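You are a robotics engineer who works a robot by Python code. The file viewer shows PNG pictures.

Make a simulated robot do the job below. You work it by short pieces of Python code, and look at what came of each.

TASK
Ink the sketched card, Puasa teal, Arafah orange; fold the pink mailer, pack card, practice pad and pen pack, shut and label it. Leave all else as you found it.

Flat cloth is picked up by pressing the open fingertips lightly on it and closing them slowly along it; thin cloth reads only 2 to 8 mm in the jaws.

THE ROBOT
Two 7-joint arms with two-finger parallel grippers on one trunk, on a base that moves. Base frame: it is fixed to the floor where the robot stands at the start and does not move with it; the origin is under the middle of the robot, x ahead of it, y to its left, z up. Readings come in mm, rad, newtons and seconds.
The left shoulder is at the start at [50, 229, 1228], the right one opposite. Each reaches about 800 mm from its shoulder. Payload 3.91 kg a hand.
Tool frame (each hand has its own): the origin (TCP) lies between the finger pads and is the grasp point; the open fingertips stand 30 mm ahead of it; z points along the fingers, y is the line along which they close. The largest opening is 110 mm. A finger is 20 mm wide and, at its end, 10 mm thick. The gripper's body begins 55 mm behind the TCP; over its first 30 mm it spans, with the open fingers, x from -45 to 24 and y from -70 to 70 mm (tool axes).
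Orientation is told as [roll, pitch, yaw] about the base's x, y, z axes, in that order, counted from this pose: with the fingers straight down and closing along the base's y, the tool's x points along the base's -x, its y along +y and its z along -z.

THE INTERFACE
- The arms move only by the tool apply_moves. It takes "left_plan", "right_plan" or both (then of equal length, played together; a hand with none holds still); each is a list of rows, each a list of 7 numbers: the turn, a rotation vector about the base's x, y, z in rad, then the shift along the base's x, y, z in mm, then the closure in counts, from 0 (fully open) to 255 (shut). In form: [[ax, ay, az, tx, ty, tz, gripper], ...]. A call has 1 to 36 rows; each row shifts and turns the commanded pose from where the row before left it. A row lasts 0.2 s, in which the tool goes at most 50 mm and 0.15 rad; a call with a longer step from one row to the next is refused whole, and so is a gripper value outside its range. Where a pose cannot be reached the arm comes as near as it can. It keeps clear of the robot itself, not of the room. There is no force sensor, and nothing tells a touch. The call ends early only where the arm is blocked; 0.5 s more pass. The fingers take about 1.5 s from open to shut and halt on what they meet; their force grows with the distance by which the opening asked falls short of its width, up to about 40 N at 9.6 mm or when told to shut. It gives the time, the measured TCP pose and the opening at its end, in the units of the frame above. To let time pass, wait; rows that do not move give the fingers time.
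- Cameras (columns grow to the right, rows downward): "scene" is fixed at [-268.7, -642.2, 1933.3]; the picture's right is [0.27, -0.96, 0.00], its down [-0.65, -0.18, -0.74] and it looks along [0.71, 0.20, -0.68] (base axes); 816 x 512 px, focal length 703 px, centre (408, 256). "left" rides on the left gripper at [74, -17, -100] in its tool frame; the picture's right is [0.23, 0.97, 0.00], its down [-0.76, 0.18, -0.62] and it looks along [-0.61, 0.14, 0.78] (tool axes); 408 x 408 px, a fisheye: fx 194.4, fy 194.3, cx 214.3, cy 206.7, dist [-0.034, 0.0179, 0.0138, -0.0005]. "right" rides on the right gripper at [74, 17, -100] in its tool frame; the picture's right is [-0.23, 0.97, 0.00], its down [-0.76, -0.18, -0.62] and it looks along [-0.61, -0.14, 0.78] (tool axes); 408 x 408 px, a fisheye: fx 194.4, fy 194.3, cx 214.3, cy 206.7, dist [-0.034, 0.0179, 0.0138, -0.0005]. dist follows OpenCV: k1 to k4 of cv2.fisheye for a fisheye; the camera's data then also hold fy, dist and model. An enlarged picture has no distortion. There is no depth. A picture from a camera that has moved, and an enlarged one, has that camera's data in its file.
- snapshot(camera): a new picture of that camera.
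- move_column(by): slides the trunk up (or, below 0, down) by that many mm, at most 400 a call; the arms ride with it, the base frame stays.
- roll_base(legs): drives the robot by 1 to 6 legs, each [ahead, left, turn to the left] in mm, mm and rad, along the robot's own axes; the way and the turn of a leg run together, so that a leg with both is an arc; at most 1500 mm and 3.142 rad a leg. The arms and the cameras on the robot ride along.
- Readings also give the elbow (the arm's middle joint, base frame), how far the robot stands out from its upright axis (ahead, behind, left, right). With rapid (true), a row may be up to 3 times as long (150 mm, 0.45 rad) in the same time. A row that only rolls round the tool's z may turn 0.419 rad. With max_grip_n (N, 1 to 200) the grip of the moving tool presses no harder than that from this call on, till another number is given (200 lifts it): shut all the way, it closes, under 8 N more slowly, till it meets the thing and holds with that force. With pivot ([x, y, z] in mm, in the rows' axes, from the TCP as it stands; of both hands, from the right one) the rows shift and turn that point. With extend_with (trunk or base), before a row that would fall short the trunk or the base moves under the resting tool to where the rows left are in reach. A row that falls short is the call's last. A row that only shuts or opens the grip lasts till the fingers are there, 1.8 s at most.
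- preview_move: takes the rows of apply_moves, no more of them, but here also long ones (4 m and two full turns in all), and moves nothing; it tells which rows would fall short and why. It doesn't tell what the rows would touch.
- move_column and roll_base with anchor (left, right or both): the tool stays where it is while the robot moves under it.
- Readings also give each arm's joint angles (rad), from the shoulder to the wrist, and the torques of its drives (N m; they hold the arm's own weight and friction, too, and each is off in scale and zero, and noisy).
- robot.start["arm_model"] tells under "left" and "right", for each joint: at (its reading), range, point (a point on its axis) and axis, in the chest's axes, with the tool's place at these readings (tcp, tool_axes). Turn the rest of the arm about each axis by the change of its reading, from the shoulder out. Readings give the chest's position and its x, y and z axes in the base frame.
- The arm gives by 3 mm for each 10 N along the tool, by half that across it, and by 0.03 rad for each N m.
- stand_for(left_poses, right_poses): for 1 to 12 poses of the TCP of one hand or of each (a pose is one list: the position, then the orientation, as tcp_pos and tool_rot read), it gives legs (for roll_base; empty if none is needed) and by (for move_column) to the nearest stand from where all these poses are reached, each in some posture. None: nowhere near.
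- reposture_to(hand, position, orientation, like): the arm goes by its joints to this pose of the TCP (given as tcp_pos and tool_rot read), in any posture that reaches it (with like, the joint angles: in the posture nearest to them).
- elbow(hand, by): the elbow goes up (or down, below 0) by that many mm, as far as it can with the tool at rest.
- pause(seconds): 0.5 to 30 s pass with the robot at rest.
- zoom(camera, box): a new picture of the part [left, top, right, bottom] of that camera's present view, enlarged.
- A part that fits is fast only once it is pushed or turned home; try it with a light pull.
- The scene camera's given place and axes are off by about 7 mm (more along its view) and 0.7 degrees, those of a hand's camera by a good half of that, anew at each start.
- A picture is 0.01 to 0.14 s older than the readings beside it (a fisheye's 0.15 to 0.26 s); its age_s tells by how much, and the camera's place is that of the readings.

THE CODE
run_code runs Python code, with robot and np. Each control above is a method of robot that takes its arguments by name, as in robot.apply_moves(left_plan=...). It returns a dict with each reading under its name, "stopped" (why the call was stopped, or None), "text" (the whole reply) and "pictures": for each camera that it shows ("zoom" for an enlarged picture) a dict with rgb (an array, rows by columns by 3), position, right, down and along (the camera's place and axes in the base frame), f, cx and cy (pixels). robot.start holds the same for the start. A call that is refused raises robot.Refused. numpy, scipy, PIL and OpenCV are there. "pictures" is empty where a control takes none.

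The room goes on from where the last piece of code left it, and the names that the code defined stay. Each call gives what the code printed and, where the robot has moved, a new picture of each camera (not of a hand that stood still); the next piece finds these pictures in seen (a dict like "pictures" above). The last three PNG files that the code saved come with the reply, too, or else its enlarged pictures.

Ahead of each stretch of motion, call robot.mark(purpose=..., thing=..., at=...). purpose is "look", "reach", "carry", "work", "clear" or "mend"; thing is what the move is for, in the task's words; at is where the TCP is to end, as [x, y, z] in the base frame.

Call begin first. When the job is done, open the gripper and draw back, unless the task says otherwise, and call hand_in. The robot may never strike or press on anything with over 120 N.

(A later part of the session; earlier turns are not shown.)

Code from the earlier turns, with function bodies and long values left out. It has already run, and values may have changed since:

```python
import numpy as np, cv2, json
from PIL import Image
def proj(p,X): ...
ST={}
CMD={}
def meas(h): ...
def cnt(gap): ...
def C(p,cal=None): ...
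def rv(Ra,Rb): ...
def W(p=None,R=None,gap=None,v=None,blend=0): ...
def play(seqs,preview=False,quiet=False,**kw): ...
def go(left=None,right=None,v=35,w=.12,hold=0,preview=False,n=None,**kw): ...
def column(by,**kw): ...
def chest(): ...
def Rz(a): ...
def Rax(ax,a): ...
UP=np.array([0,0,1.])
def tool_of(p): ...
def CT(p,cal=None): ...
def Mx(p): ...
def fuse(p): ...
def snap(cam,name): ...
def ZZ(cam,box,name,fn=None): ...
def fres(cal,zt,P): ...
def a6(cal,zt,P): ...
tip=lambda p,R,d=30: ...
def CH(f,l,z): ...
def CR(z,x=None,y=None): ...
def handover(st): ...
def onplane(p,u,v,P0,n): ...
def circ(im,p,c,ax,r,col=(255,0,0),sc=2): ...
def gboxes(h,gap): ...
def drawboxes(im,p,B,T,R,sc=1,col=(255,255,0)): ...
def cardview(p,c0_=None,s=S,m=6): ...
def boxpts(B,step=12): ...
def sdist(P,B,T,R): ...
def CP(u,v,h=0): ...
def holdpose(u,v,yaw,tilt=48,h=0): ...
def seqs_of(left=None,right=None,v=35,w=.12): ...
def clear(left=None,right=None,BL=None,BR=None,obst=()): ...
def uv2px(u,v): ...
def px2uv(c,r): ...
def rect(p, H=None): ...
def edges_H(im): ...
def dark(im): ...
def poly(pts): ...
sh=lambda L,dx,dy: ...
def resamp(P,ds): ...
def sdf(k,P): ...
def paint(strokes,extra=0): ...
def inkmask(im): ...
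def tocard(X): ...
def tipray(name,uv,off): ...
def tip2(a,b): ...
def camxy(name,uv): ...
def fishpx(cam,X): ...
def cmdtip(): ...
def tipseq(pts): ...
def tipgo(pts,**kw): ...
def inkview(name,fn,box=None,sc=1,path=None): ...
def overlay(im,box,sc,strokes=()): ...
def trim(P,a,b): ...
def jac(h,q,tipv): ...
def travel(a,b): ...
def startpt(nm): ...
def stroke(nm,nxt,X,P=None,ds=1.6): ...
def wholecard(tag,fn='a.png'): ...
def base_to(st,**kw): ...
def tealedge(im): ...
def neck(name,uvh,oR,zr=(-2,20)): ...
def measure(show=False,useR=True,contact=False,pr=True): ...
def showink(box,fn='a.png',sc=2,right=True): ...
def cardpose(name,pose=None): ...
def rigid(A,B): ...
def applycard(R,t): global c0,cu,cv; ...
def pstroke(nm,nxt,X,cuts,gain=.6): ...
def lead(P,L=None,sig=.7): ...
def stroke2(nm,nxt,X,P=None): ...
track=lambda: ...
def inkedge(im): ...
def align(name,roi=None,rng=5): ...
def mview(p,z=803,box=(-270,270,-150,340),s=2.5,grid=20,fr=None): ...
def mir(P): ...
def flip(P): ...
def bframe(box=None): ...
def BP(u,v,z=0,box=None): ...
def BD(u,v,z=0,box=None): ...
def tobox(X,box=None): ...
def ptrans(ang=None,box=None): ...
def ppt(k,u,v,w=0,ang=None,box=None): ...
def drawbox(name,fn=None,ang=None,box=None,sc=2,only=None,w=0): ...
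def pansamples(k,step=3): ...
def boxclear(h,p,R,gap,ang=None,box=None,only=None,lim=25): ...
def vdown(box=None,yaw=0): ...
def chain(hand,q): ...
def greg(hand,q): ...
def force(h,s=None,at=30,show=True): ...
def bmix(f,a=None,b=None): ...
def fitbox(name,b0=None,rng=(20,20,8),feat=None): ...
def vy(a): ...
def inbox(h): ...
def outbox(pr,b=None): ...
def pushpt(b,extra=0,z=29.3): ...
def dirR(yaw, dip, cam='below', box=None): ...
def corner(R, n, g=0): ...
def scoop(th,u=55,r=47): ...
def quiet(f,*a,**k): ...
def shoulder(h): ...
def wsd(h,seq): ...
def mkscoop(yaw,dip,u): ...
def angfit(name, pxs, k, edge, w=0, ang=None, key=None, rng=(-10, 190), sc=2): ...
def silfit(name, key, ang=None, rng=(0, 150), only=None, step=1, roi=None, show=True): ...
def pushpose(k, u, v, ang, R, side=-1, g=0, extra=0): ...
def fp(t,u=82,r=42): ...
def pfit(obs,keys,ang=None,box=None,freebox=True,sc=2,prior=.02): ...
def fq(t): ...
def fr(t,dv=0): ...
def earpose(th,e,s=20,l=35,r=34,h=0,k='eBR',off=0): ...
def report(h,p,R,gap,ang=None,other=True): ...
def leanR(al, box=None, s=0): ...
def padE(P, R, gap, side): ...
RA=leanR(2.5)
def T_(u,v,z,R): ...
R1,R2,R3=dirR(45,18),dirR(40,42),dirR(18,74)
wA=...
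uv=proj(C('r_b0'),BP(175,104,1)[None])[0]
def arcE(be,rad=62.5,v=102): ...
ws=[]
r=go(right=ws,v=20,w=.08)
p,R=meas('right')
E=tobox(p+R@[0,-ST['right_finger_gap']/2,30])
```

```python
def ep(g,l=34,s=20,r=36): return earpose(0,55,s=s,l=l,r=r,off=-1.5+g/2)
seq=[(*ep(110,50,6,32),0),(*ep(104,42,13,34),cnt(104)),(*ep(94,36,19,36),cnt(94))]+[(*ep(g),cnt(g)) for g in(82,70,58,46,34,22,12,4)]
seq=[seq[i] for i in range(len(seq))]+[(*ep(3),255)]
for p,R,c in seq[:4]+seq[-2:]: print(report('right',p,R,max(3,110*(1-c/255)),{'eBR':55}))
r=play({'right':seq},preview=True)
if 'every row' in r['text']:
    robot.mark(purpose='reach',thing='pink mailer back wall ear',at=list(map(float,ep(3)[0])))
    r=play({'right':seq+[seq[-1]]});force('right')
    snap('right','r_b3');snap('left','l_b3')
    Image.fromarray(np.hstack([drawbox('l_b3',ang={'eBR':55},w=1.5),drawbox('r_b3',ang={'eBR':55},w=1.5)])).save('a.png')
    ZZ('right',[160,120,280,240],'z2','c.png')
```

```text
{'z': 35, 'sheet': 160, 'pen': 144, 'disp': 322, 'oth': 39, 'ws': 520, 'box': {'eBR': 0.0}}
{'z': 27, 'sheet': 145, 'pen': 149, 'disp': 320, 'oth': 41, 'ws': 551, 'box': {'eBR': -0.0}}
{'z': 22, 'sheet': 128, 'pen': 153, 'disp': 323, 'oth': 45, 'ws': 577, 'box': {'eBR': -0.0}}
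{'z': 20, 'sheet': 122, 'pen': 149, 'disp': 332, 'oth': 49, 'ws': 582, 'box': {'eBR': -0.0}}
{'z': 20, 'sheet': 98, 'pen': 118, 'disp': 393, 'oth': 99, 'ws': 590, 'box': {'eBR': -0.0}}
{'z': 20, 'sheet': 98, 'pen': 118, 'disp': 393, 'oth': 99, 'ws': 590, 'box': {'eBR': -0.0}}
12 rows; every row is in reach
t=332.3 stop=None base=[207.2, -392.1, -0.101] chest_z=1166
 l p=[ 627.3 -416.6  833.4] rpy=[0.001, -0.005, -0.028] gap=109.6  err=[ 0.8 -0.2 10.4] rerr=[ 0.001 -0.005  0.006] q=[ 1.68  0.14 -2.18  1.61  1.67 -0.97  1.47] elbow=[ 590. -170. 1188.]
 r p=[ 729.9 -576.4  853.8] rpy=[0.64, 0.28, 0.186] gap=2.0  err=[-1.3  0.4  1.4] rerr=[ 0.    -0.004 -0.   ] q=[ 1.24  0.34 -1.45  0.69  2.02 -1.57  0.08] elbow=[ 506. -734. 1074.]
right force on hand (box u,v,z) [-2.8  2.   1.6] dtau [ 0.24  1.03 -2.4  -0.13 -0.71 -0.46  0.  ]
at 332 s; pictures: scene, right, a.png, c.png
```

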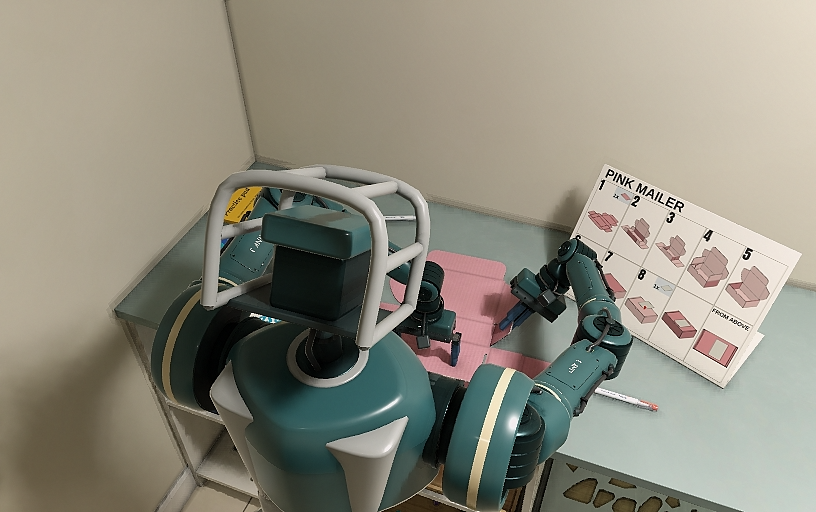

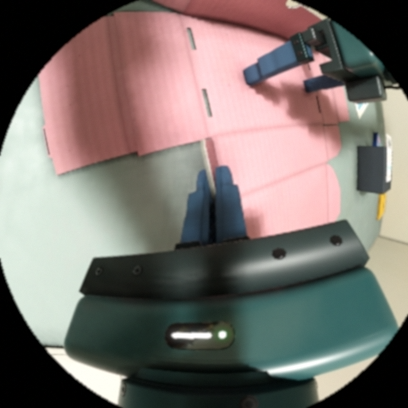

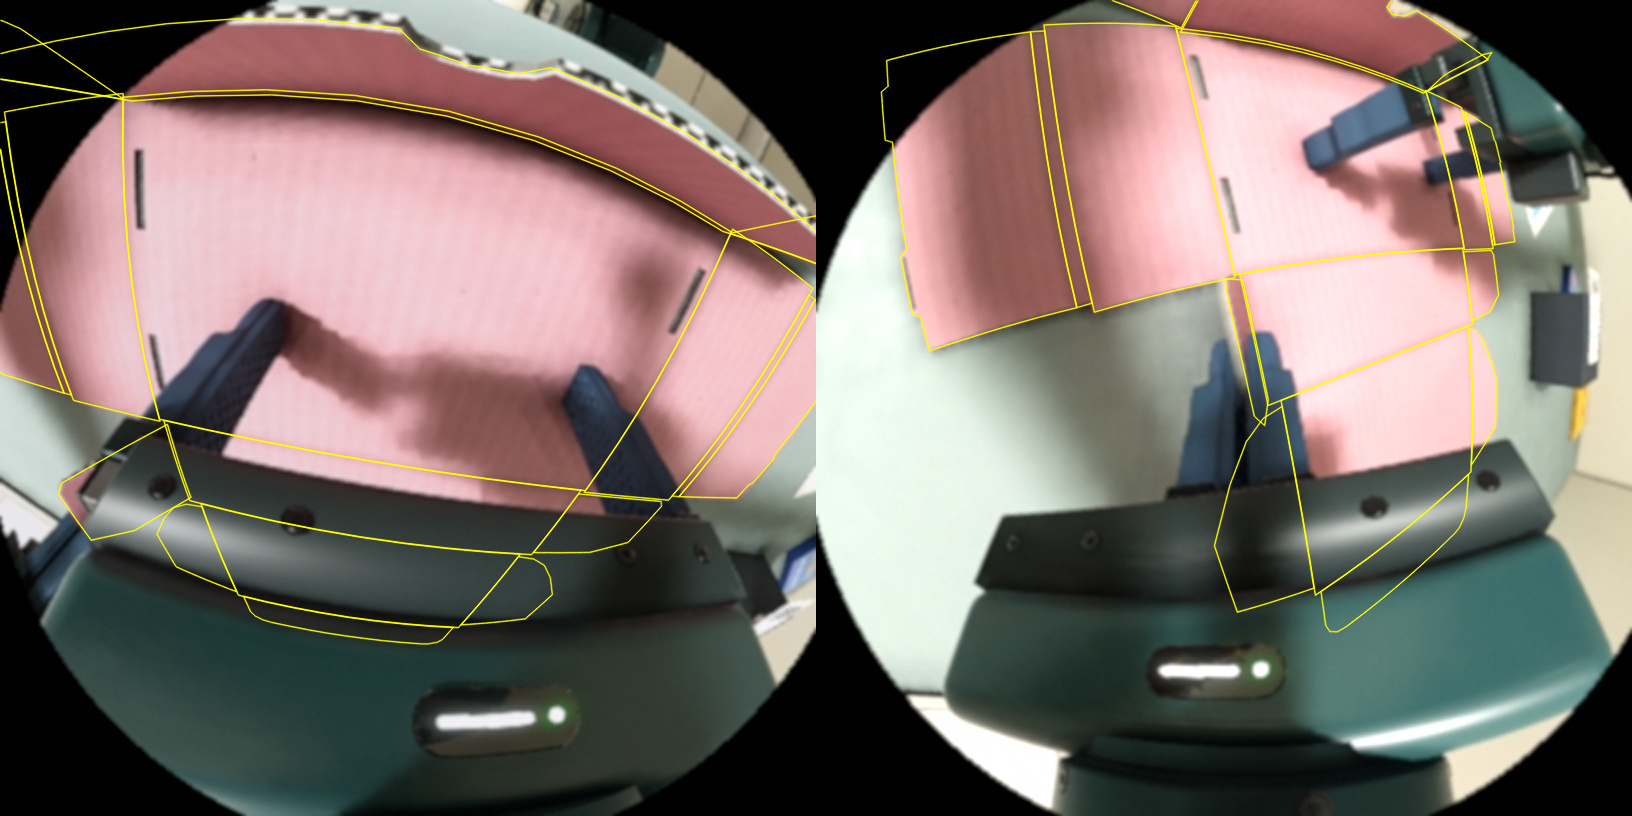

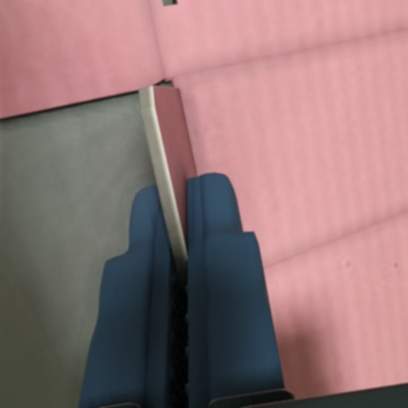

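```python
from scipy.interpolate import PchipInterpolator as PC
eof=PC([0,20,40,60,75,90,105,120,135,150],[55,48,38,25,13,2,-8,-16,-23,-30])
hof=PC([0,48,60,75,90,105,120,135,142,160],[0,0,16,44,52,45,26,6,0,0])
def swing(th,dz=0):
    h=float(hof(th));p,R=earpose(th,float(eof(th)),s=20,l=34,r=36,h=h+dz);return p+BD(0,-(143-np.sqrt(143**2-h*h)),0),R
for th in(45,60,70,80,90,100,110,120,135,147): print(th,{k:v for k,v in report('right',*swing(th),3).items() if k!='box'})
r=go(right=[W(*swing(t)) for t in range(5,150,5)],preview=True,w=.11)
robot.mark(purpose='work',thing='pink mailer back wall',at=list(map(float,swing(147)[0])))
r=go(right=[W(*swing(t)) for t in range(5,46,5)],w=.1,v=15)
force('right');force('left')
snap('right','r_b4');snap('left','l_b4');snap('scene','s_b4')
A={'back':45,'eBR':float(eof(45))}
Image.fromarray(np.hstack([drawbox('l_b4',ang=A,w=1.5),drawbox('r_b4',ang=A,w=1.5)])).save('a.png')
Image.fromarray(drawbox('s_b4',ang=A,w=1.5,sc=4)[700:1750,1400:2400]).save('b.png')
```

```text
45 {'z': 29, 'sheet': 146, 'pen': 65, 'disp': 411, 'oth': 90, 'ws': 484}
60 {'z': 37, 'sheet': 159, 'pen': 36, 'disp': 417, 'oth': 88, 'ws': 482}
70 {'z': 37, 'sheet': 158, 'pen': 26, 'disp': 422, 'oth': 86, 'ws': 485}
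80 {'z': 35, 'sheet': 151, 'pen': 22, 'disp': 426, 'oth': 85, 'ws': 493}
90 {'z': 34, 'sheet': 138, 'pen': 21, 'disp': 426, 'oth': 85, 'ws': 501}
100 {'z': 27, 'sheet': 128, 'pen': 18, 'disp': 425, 'oth': 84, 'ws': 511}
110 {'z': 22, 'sheet': 117, 'pen': 38, 'disp': 424, 'oth': 85, 'ws': 516}
120 {'z': 18, 'sheet': 107, 'pen': 49, 'disp': 422, 'oth': 85, 'ws': 517}
135 {'z': 19, 'sheet': 108, 'pen': 36, 'disp': 421, 'oth': 82, 'ws': 506}
147 {'z': 23, 'sheet': 118, 'pen': 38, 'disp': 420, 'oth': 78, 'ws': 485}
28 rows; every row is in reach
t=334.7 stop=None base=[207.2, -392.1, -0.101] chest_z=1167
 l p=[ 627.1 -416.8  833.4] rpy=[0.001, -0.004, -0.03] gap=109.6  err=[ 0.6 -0.4 10.4] rerr=[ 0.001 -0.004  0.004] q=[ 1.68  0.14 -2.18  1.61  1.67 -0.97  1.47] elbow=[ 590. -170. 1188.]
 r p=[ 690.1 -591.8  858. ] rpy=[0.75, -0.549, 0.311] gap=2.3  err=[-2.  -0.5 -1.5] rerr=[ 0.     0.005 -0.004] q=[ 0.96  0.84 -1.26  1.45  2.06 -0.92 -0.44] elbow=[ 392. -855. 1043.]
right force on hand (box u,v,z) [-2.7  1.2 -2.7] dtau [ 1.49  1.24  0.82  0.31 -0.13 -0.15 -0.1 ]
left force on hand (box u,v,z) [-2.5 -1.9 20.3] dtau [-6.76 -0.42 -4.4  -0.17 -0.21  0.62 -0.06]
at 335 s; pictures: scene, right, a.png, b.png
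```

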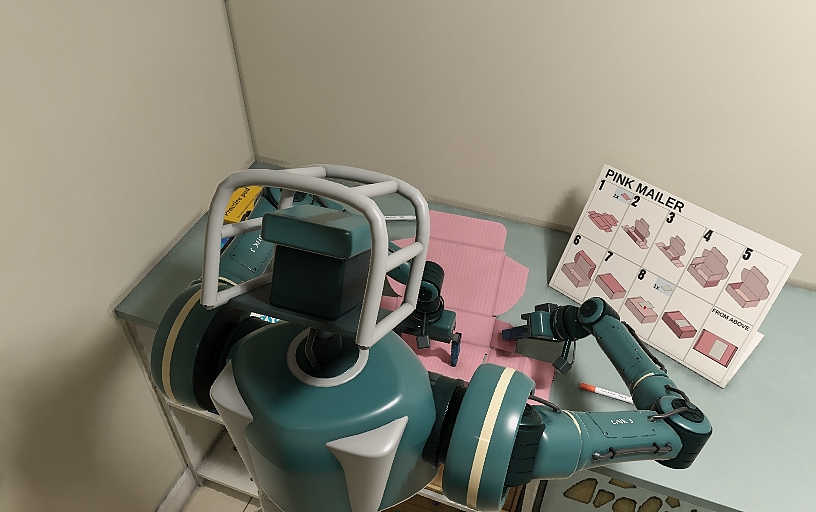

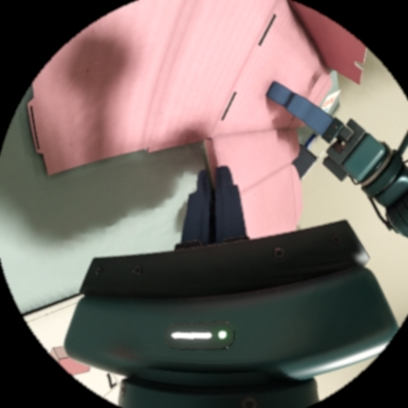

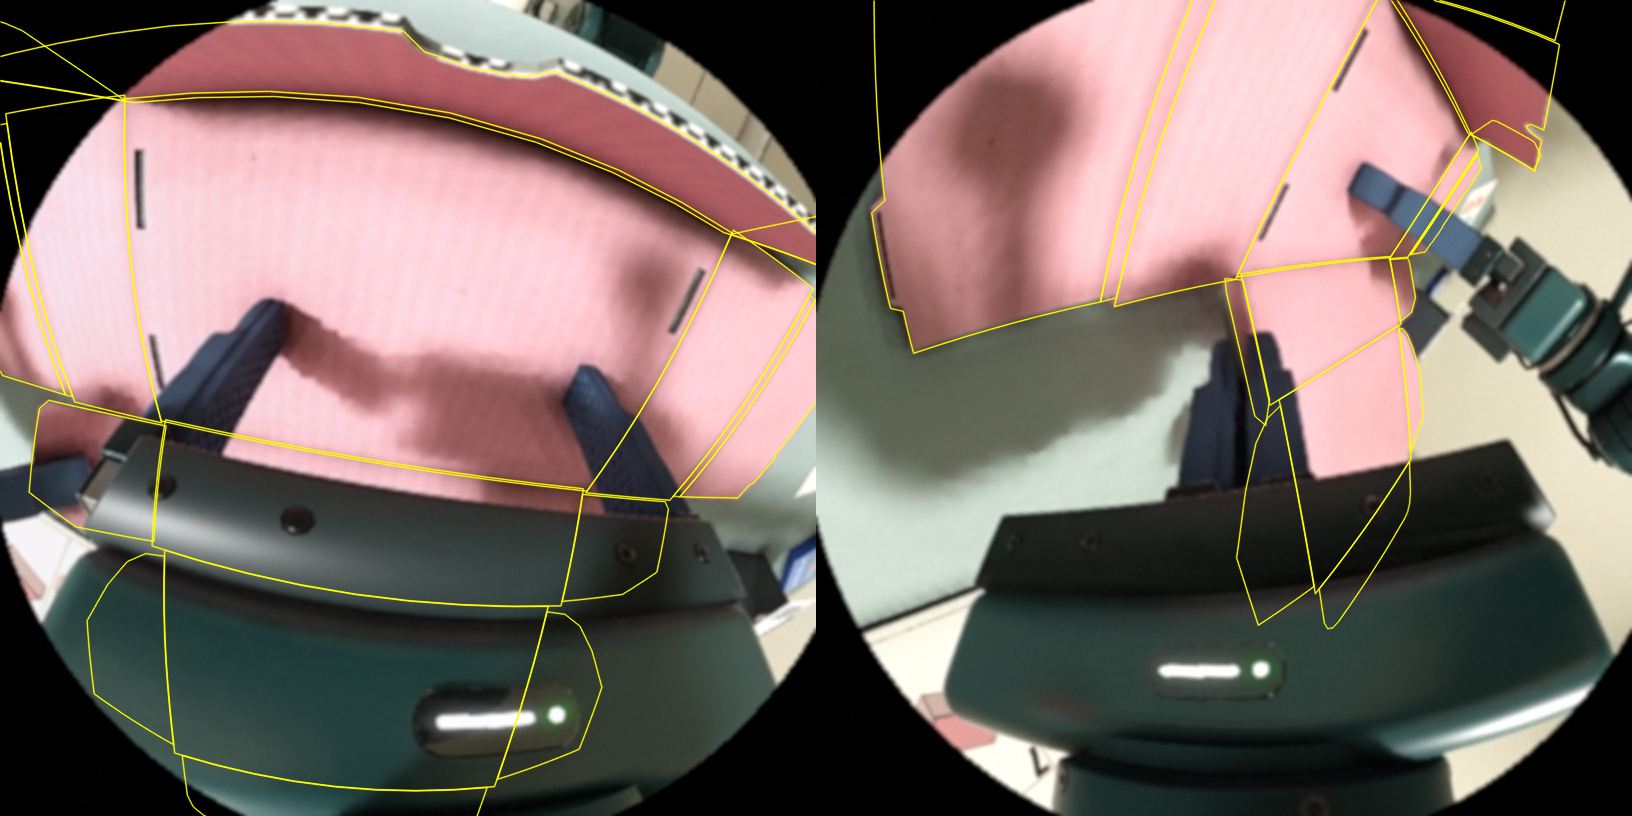

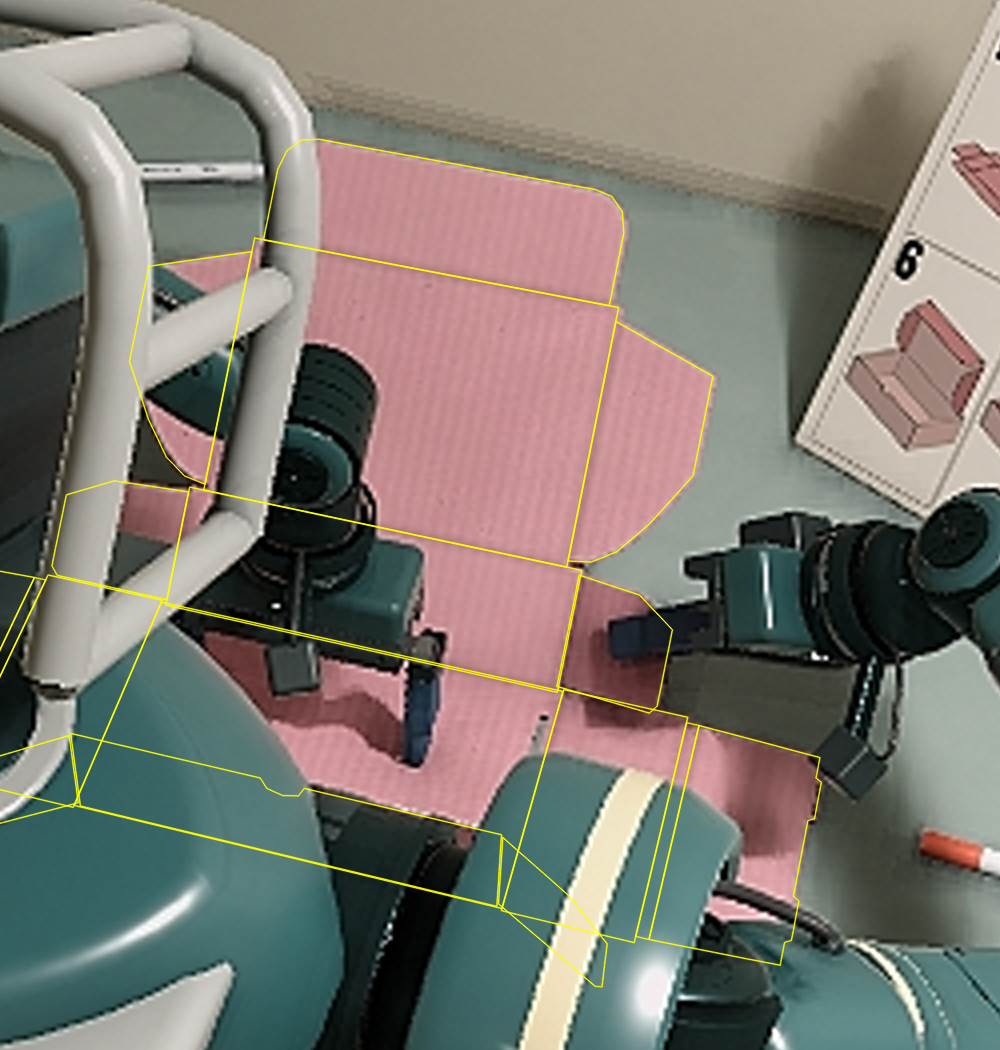

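```python
def untilt(p,R,h):
    t=np.degrees(np.arcsin(h/143));Q=Rax(BD(1,0,0),-t);o=BP(0,-71.5,1.5);return o+Q@(p-o),Q@R,t
for th in(55,65,75,85,95,105,115,125,135,147):
    p,R,t=untilt(*swing(th),float(hof(th)));print(th,round(t),boxclear('right',p,R,3,{'back':th-t,'eBR':float(eof(th))},lim=40))
pW=BP(-255,0,112)
wl=[W(CMD['left'][0]+BD(-3,0,24),None,v=20,blend=8),W(BP(-120,5,85),None,blend=30),W(pW,None)]
sl=seqs_of(wl,None,v=48)['left'];print(len(sl))
ths=[46,48,51,55,60,66,72,78,84,90,96,102,108,114,120,126,131,136,140,143]
sr=[(*swing(t),255) for t in ths];sl=sl+[sl[-1]]*(len(sr)-len(sl))
for th,(pl,Rl,_) in zip(ths,sl):
    p,R,t=untilt(pl,Rl,float(hof(th)));print(th,boxclear('left',p,R,110,{'back':th-t},lim=40),report('left',pl,Rl,110)['disp'])
r=play({'left':sl,'right':sr},preview=True)
```

```text
55 3 {'back': 29.9, 'eBR': -0.0, 'oR': 25.9, 'sR': 37.1, 'iR': 39.1, 'dR': 35.9}
65 10 {'back': 30.1, 'eBR': -0.0, 'oR': 24.8, 'sR': 35.5, 'iR': 35.9, 'dR': 35.7}
75 18 {'back': 30.3, 'eBR': -0.0, 'oR': 24.6, 'sR': 35.4, 'iR': 32.9, 'dR': 35.6}
85 21 {'back': 30.4, 'eBR': -0.0, 'oR': 24.7, 'sR': 35.4, 'iR': 31.3, 'dR': 35.6}
95 21 {'back': 30.6, 'eBR': -0.0, 'oR': 24.9, 'sR': 34.9, 'iR': 31.8, 'dR': 35.6}
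105 18 {'back': 30.4, 'eBR': -0.0, 'oR': 25.0, 'sR': 34.0, 'iR': 34.0, 'dR': 35.6}
115 13 {'back': 30.2, 'eBR': -0.0, 'oR': 24.1, 'sR': 32.4, 'iR': 33.8, 'dR': 35.6}
125 8 {'back': 30.1, 'eBR': -0.0, 'oR': 22.6, 'sR': 30.9, 'iR': 27.0, 'dR': 35.7}
135 2 {'back': 30.0, 'eBR': -0.0, 'oR': 20.9, 'sR': 29.5, 'iR': 23.5, 'dR': 35.8}
147 0 {'base': 40.0, 'back': 29.9, 'eBR': -0.0, 'oR': 19.6, 'sR': 29.3, 'iR': 25.1, 'dR': 35.9}
8
46 {'base': -1.2, 'oL': 29.9} 220
48 {'base': 18.2, 'oL': 24.6} 208
51 {'base': 32.1, 'oL': 32.1} 174
55 {} 141
60 {} 111
66 {} 90
72 {} 84
78 {} 86
84 {} 86
90 {} 86
96 {'dL': 37.4} 86
102 {'dL': 36.2} 86
108 {'dL': 29.0} 86
114 {'dL': 26.8} 86
120 {'dL': 27.0} 86
126 {'dL': 28.8} 86
131 {'dL': 29.1} 86
136 {'dL': 31.6} 86
140 {'dL': 37.4} 86
143 {'dL': 39.2} 86
20 rows; every row is in reach
at 335 s; pictures: scene
```

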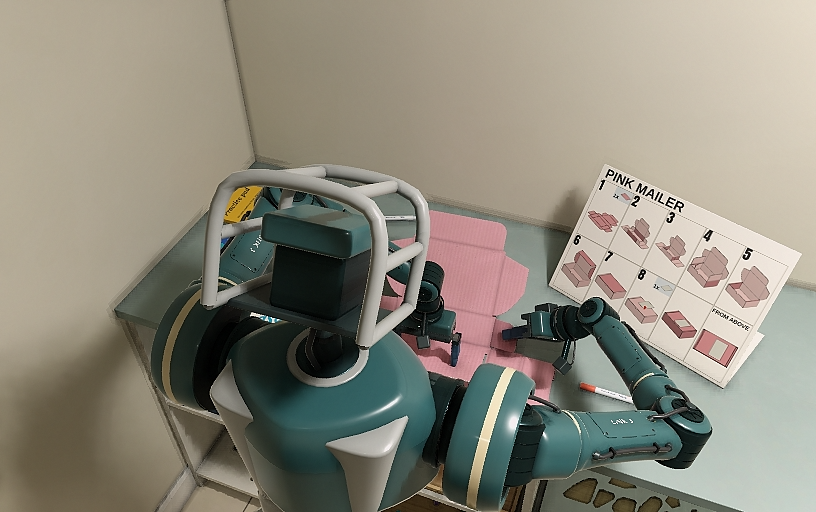

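```python
r=play({'left':sl,'right':sr});force('right')
snap('right','r_b5');snap('left','l_b5');snap('scene','s_b5')
A={'back':143,'eBR':float(eof(143)),'eBL':-20}
Image.fromarray(np.hstack([drawbox('l_b5',ang=A,w=-1.5),drawbox('r_b5',ang=A,w=-1.5)])).save('a.png')
Image.fromarray(drawbox('s_b5',ang=A,w=-1.5,sc=4)[900:1750,1400:2500]).save('b.png')
```

```text
t=339.1 stop=None base=[207.2, -392.1, -0.101] chest_z=1167
 l p=[ 621.7 -175.8  912.1] rpy=[-0.001, 0.001, -0.034] gap=109.7  err=[0.5 0.1 0.1] rerr=[-0.001  0.001 -0.   ] q=[ 1.88  1.   -2.17  2.06  1.56 -1.2   1.08] elbow=[ 479.   64. 1210.]
 r p=[ 664.5 -596.2  853. ] rpy=[-0.925, -0.479, 2.777] gap=2.1  err=[ 0.1 -0.8  1.3] rerr=[0.012 0.017 0.   ] q=[ 0.71  0.76 -0.9   1.38  2.   -1.2  -2.45] elbow=[ 374. -838.  998.]
right force on hand (box u,v,z) [-0.1 -0.8  6.7] dtau [-0.87  1.08 -2.3   0.08 -1.64  0.05 -0.38]
at 340 s; pictures: scene, right, left, a.png, b.png
```

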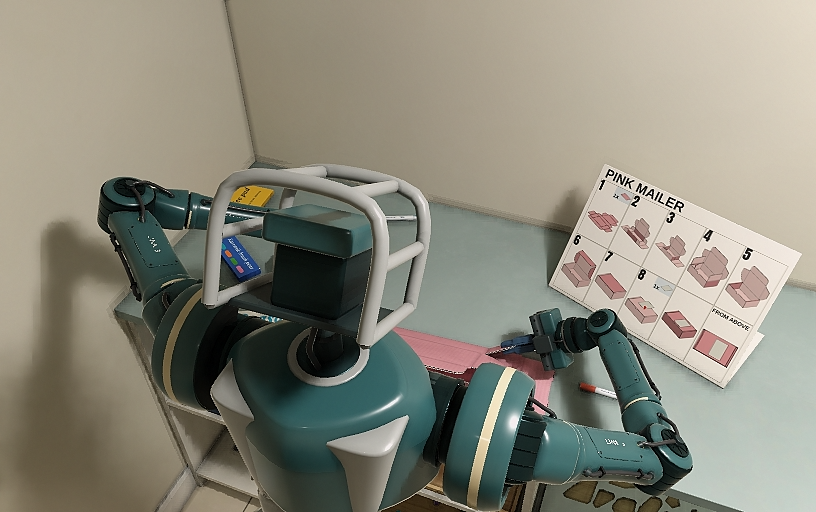

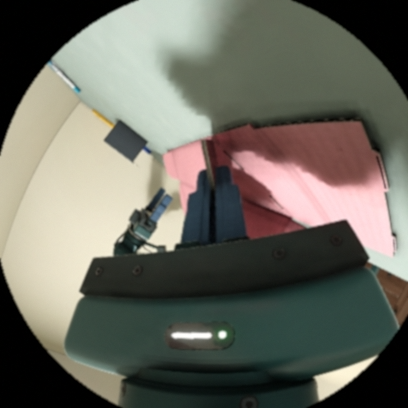

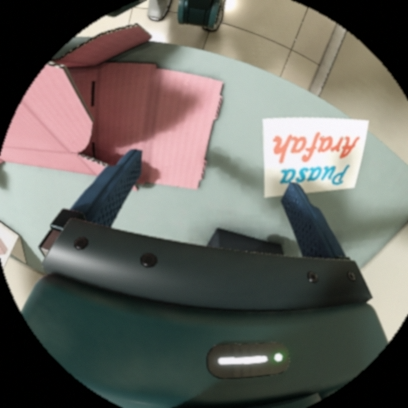

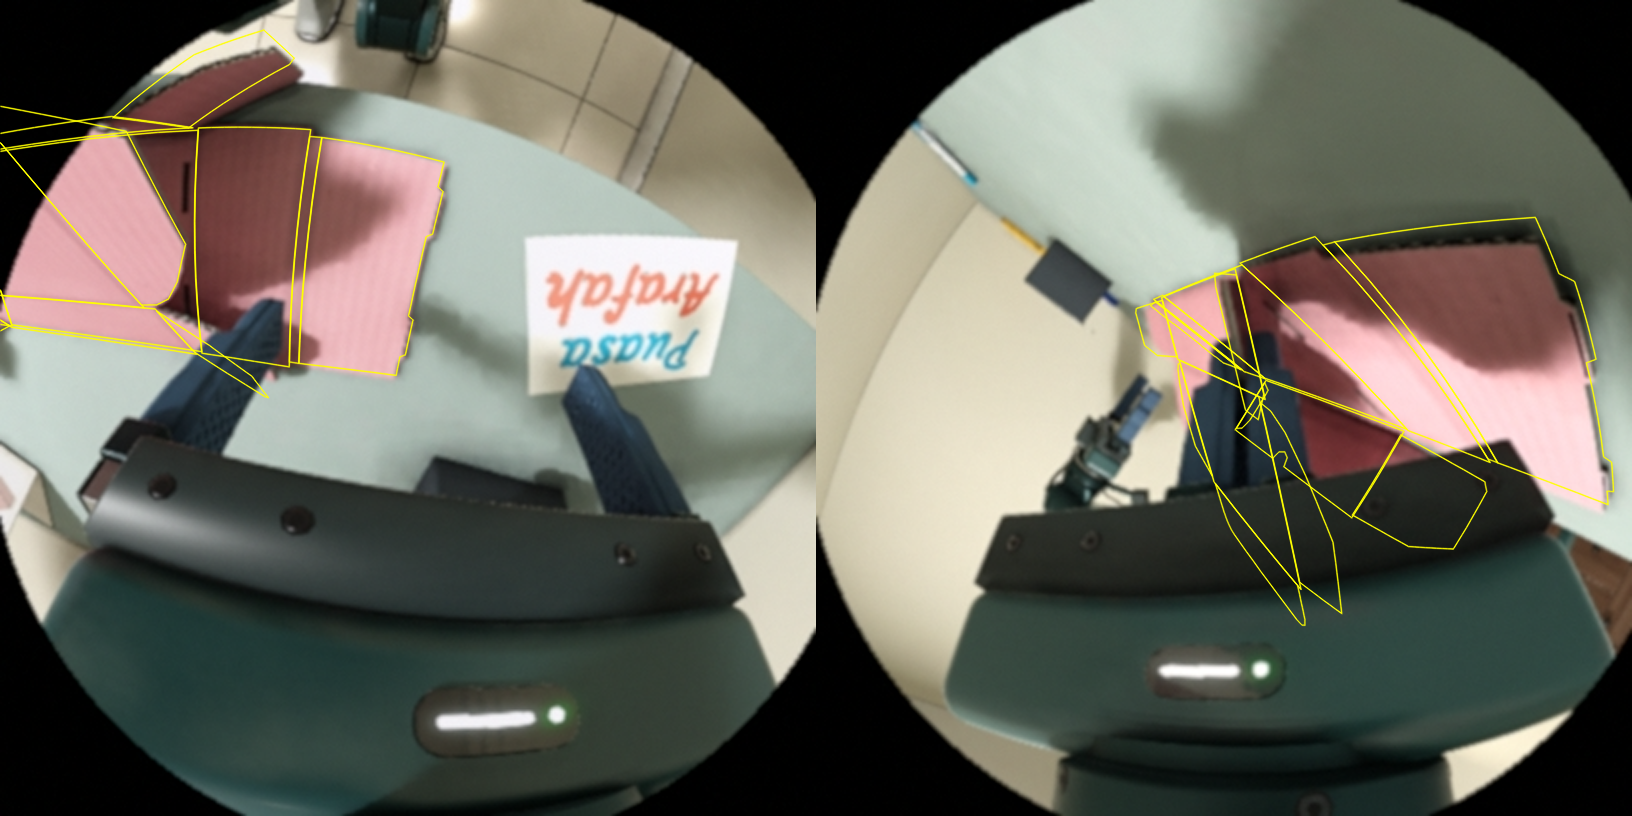

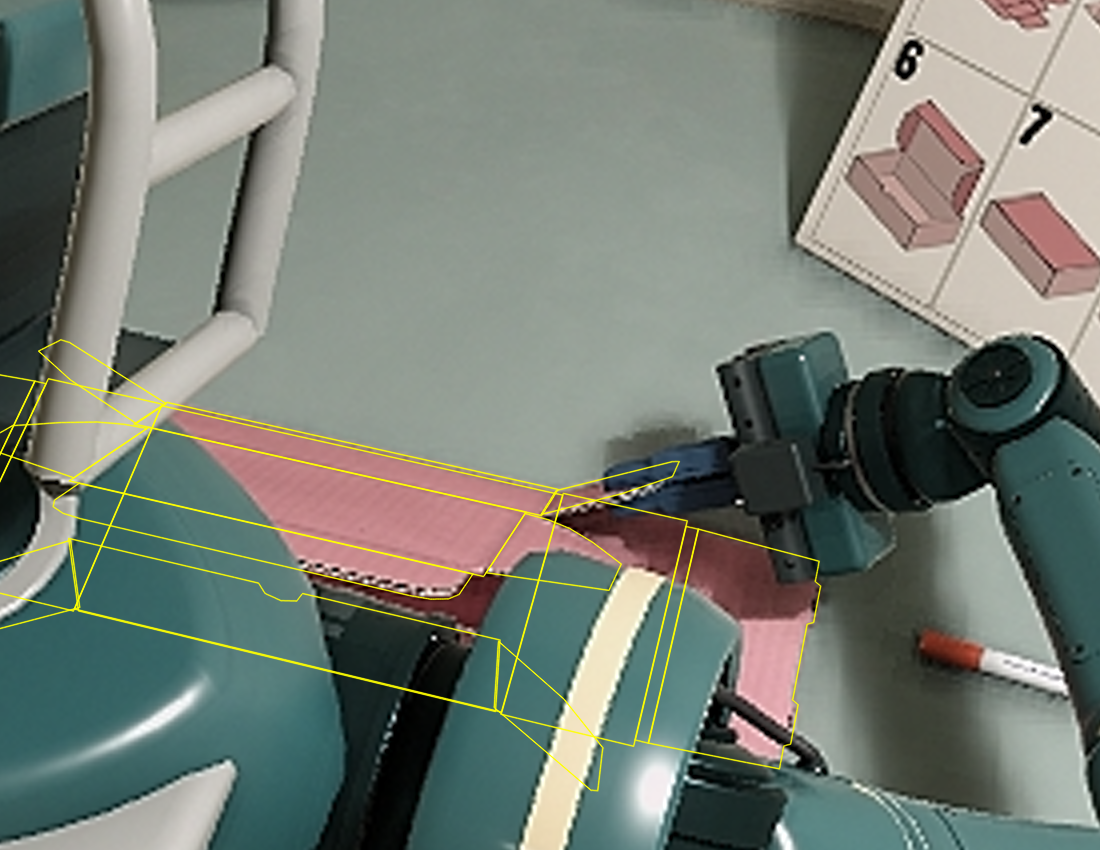

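```python
RLw=leanR(-6);pLw=tip(BP(-222,0,-3),RLw)
def earpose2(th,e,s,k='eBR',lc=49.5,rc=41.6,d=16.5,off=0):
    # pinch pivots about the patch centre (lc,rc)
    return earpose(th,e,s=s,l=lc-d*np.cos(np.radians(s)),r=rc-d*np.sin(np.radians(s)),k=k,off=off)
print(np.round(earpose2(143,float(eof(143)),20)[0]-CMD['right'][0],2))
for th in(151,140,120,100,83): print(th,boxclear('left',pLw+UP*7,RLw,10,{'back':th,'eBL':-55 if th>145 else -15},lim=30))
print(report('right',*earpose2(151,-44,20),3,{'back':151,'eBR':-44}))
robot.mark(purpose='work',thing='pink mailer back wall',at=list(map(float,earpose2(151,-44,20)[0])))
wl=[W(tip(BP(-230,0,25),RLw),RLw,10,v=14,blend=6),W(pLw,RLw,10,v=9)]
r=go(left=wl,right=[W(*earpose2(147,-33,20)),W(*earpose2(151,-44,20))],w=.045)
force('right');force('left')
snap('right','r_b6');snap('left','l_b6');snap('scene','s_b6')
A={'back':151,'eBR':-44,'eBL':-50}
Image.fromarray(np.hstack([drawbox('l_b6',ang=A,w=-1.5),drawbox('r_b6',ang=A,w=-1.5)])).save('a.png')
Image.fromarray(drawbox('s_b6',ang=A,w=-1.5,sc=4)[1100:1750,1400:2500]).save('b.png')
```

```text
[ 0.03  0.   -0.03]
151 {'sL': 24.2, 'iL': -0.4}
140 {'sL': 24.2, 'iL': -0.4, 'dL': 16.7}
120 {'sL': 24.2, 'iL': -0.4, 'dL': 15.7}
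100 {'sL': 24.2, 'iL': -0.4, 'dL': 17.6}
83 {'sL': 24.2, 'iL': -0.4}
{'z': 30, 'sheet': 133, 'pen': 75, 'disp': 413, 'oth': 313, 'ws': 472, 'box': {'eBR': -0.0}}
t=342.4 stop=None base=[207.1, -392.0, -0.101] chest_z=1168
 l p=[ 619.8 -204.9  833. ] rpy=[-0.094, -0.006, -0.021] gap=11.0  err=[-0.8  0.8  6.2] rerr=[ 0.011 -0.006 -0.001] q=[ 1.61  0.93 -2.12  1.96  1.42 -1.    1.14] elbow=[ 502.   47. 1167.]
 r p=[ 664.1 -586.7  863. ] rpy=[-0.702, -0.274, 2.864] gap=2.1  err=[-1.1 -2.1  1.3] rerr=[ 0.002  0.024 -0.   ] q=[ 0.85  0.76 -1.02  1.49  1.77 -1.24 -2.4 ] elbow=[ 396. -840. 1020.]
right force on hand (box u,v,z) [ 0.7 -4.   4.9] dtau [-0.05  0.37 -0.78  0.39 -1.27  0.65 -0.41]
left force on hand (box u,v,z) [-7.4 -2.9 16.3] dtau [-4.72 -2.65 -1.63 -0.72  0.18  1.38 -0.02]
at 343 s; pictures: scene, right, left, a.png, b.png
```

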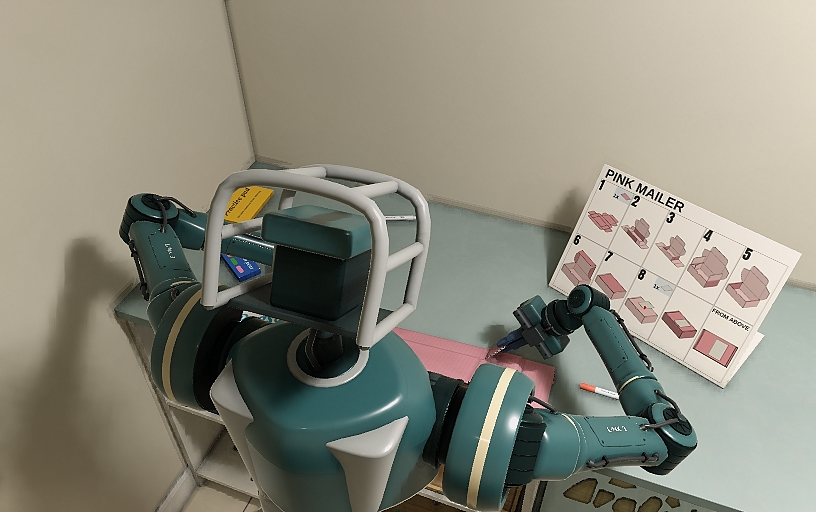

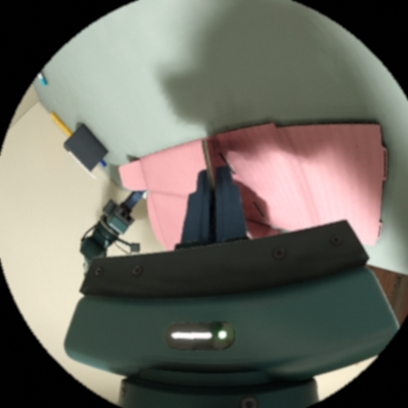

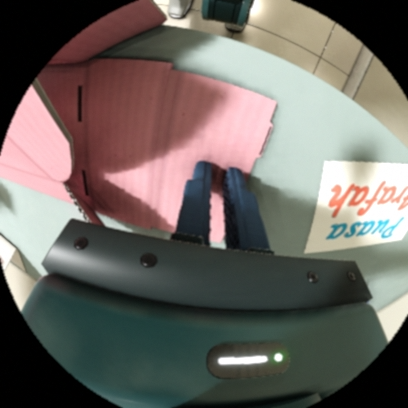

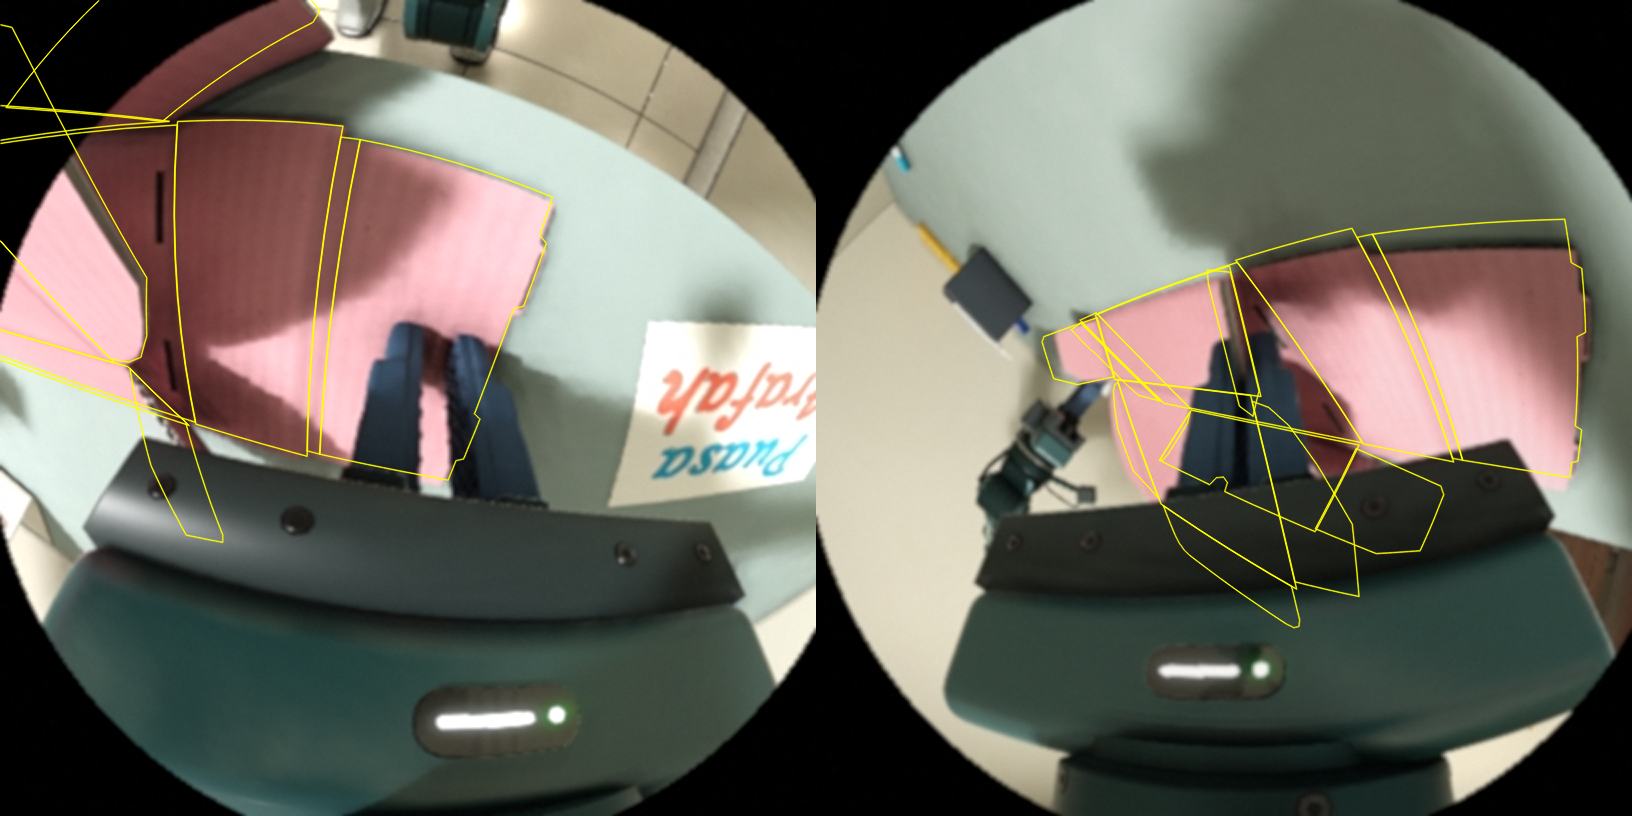

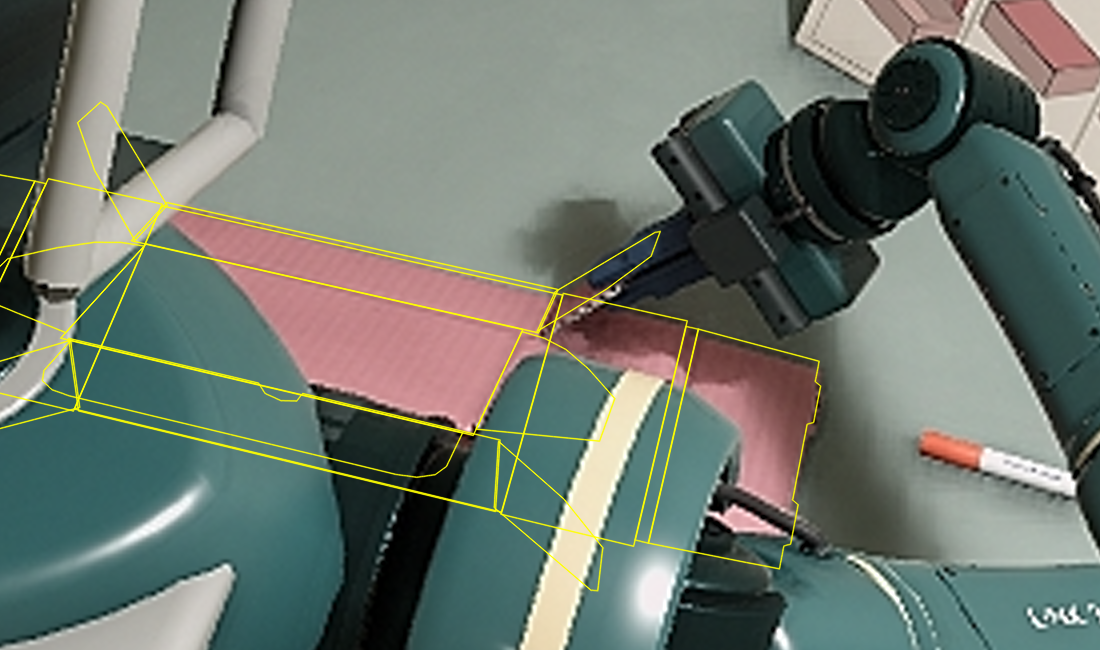

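```python
ret=[(147,-35,20),(141,-27,20),(134,-21,22),(126,-16,27),(118,-12,32),(110,-8,37),(101,-4,42),(92,0,47),(84,6,52)]
fold=[(83,e,min(58,52+e/8)) for e in(20,40,60,80,100,120,135,150)]
for th,e,s in ret+fold: print(th,e,s,report('right',*earpose2(th,e,s),3,{'back':th,'eBR':e}))
r=go(right=[W(*earpose2(*x)) for x in ret+fold],preview=True,w=.13)
```

```text
147 -35 20 {'z': 26, 'sheet': 121, 'pen': 55, 'disp': 417, 'oth': 300, 'ws': 487, 'box': {'eBR': -0.0}}
141 -27 20 {'z': 23, 'sheet': 111, 'pen': 37, 'disp': 420, 'oth': 304, 'ws': 500, 'box': {'eBR': -0.0}}
134 -21 22 {'z': 12, 'sheet': 108, 'pen': 29, 'disp': 421, 'oth': 307, 'ws': 504, 'box': {'eBR': -0.0}}
126 -16 27 {'z': 8, 'sheet': 114, 'pen': 33, 'disp': 422, 'oth': 309, 'ws': 497, 'box': {'eBR': -0.0}}
118 -12 32 {'z': 11, 'sheet': 122, 'pen': 29, 'disp': 422, 'oth': 311, 'ws': 491, 'box': {'eBR': -0.0}}
110 -8 37 {'z': 18, 'sheet': 133, 'pen': 21, 'disp': 423, 'oth': 314, 'ws': 485, 'box': {'eBR': -0.0}}
101 -4 42 {'z': 23, 'sheet': 144, 'pen': 17, 'disp': 423, 'oth': 315, 'ws': 485, 'box': {'eBR': -0.0}}
92 0 47 {'z': 24, 'sheet': 150, 'pen': 30, 'disp': 424, 'oth': 315, 'ws': 490, 'box': {'eBR': -0.0}}
84 6 52 {'z': 23, 'sheet': 150, 'pen': 48, 'disp': 425, 'oth': 315, 'ws': 492, 'box': {'eBR': -0.0}}
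83 20 54.5 {'z': 24, 'sheet': 173, 'pen': 58, 'disp': 423, 'oth': 310, 'ws': 454, 'box': {'eBR': -0.0}}
83 40 57.0 {'z': 26, 'sheet': 210, 'pen': 98, 'disp': 416, 'oth': 286, 'ws': 404, 'box': {'eBR': -0.0}}
83 60 58 {'z': 28, 'sheet': 238, 'pen': 114, 'disp': 391, 'oth': 256, 'ws': 371, 'box': {'eBR': -0.0}}
83 80 58 {'z': 29, 'sheet': 254, 'pen': 140, 'disp': 363, 'oth': 229, 'ws': 358, 'box': {'eBR': -0.0}}
83 100 58 {'z': 29, 'sheet': 263, 'pen': 174, 'disp': 335, 'oth': 196, 'ws': 372, 'box': {'eBR': -0.0}}
83 120 58 {'z': 28, 'sheet': 267, 'pen': 198, 'disp': 302, 'oth': 149, 'ws': 408, 'box': {'eBR': -0.0}}
83 135 58 {'z': 27, 'sheet': 262, 'pen': 207, 'disp': 269, 'oth': 104, 'ws': 444, 'box': {'back': 13.3, 'eBR': -0.0, 'lid': -1.9}}
83 150 58 {'z': 25, 'sheet': 256, 'pen': 214, 'disp': 223, 'oth': 77, 'ws': 483, 'box': {'back': 5.4, 'eBR': -0.0, 'lid': -15.5, 'tuck': 8.3}}
33 rows; every row is in reach
at 343 s; pictures: scene
```

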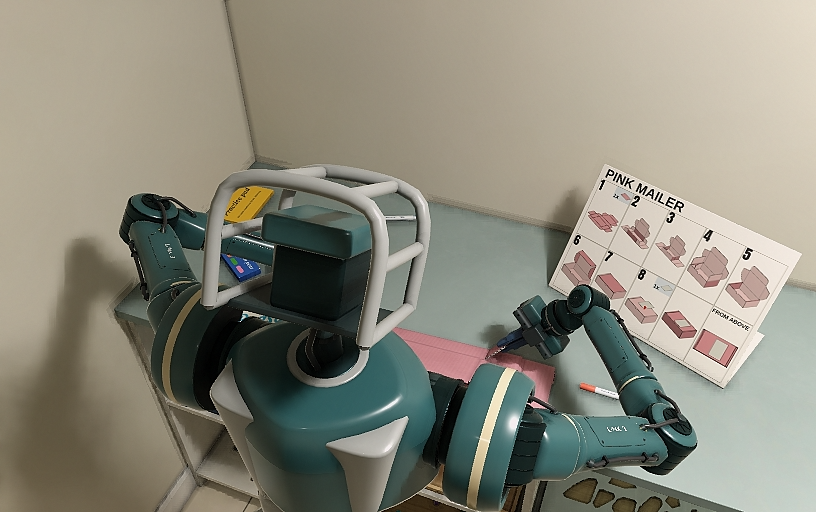

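```python
robot.mark(purpose='work',thing='pink mailer back wall',at=list(map(float,earpose2(84,6,52)[0])))
r=go(right=[W(*earpose2(*x)) for x in[(147,-36,20),(142,-29,21),(136,-24,25)]],w=.1,quiet=True)
ret=[(126,-17,32),(118,-12,37),(110,-8,42),(101,-4,46),(92,0,50),(83,8,53)]
r=go(right=[W(*earpose2(*x)) for x in ret],w=.11,max_grip_n=24)
force('right');force('left')
snap('right','r_b7');snap('left','l_b7');snap('scene','s_b7')
A={'back':83,'eBR':8,'eBL':-12}
Image.fromarray(np.hstack([drawbox('l_b7',ang=A,w=1.5),drawbox('r_b7',ang=A,w=1.5)])).save('a.png')
Image.fromarray(drawbox('s_b7',ang=A,w=1.5,sc=4)[700:1750,1400:2500]).save('b.png')
```

```text
t=347.8 stop=None base=[207.1, -392.1, -0.101] chest_z=1167
 l p=[ 620.4 -204.9  833.9] rpy=[-0.094, -0.004, -0.014] gap=10.9  err=[-0.2  0.8  7.1] rerr=[ 0.011 -0.004  0.006] q=[ 1.61  0.92 -2.12  1.96  1.42 -1.    1.14] elbow=[ 503.   52. 1164.]
 r p=[ 682.4 -599.   854.2] rpy=[0.154, -0.637, 1.317] gap=2.3  err=[-0.5 -1.8 -0.3] rerr=[ 0.014  0.    -0.003] q=[ 0.96  0.75 -1.14  1.43  1.75 -1.22 -1.01] elbow=[ 412. -842. 1042.]
right force on hand (box u,v,z) [ 0.2 -1.1  2.9] dtau [ 0.24 -0.01 -1.15  0.45 -0.68  0.09  0.03]
left force on hand (box u,v,z) [-6.1 -2.7 15.4] dtau [-4.12 -1.82 -2.01 -0.72  0.1   1.19 -0.12]
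at 348 s; pictures: scene, right, a.png, b.png
```

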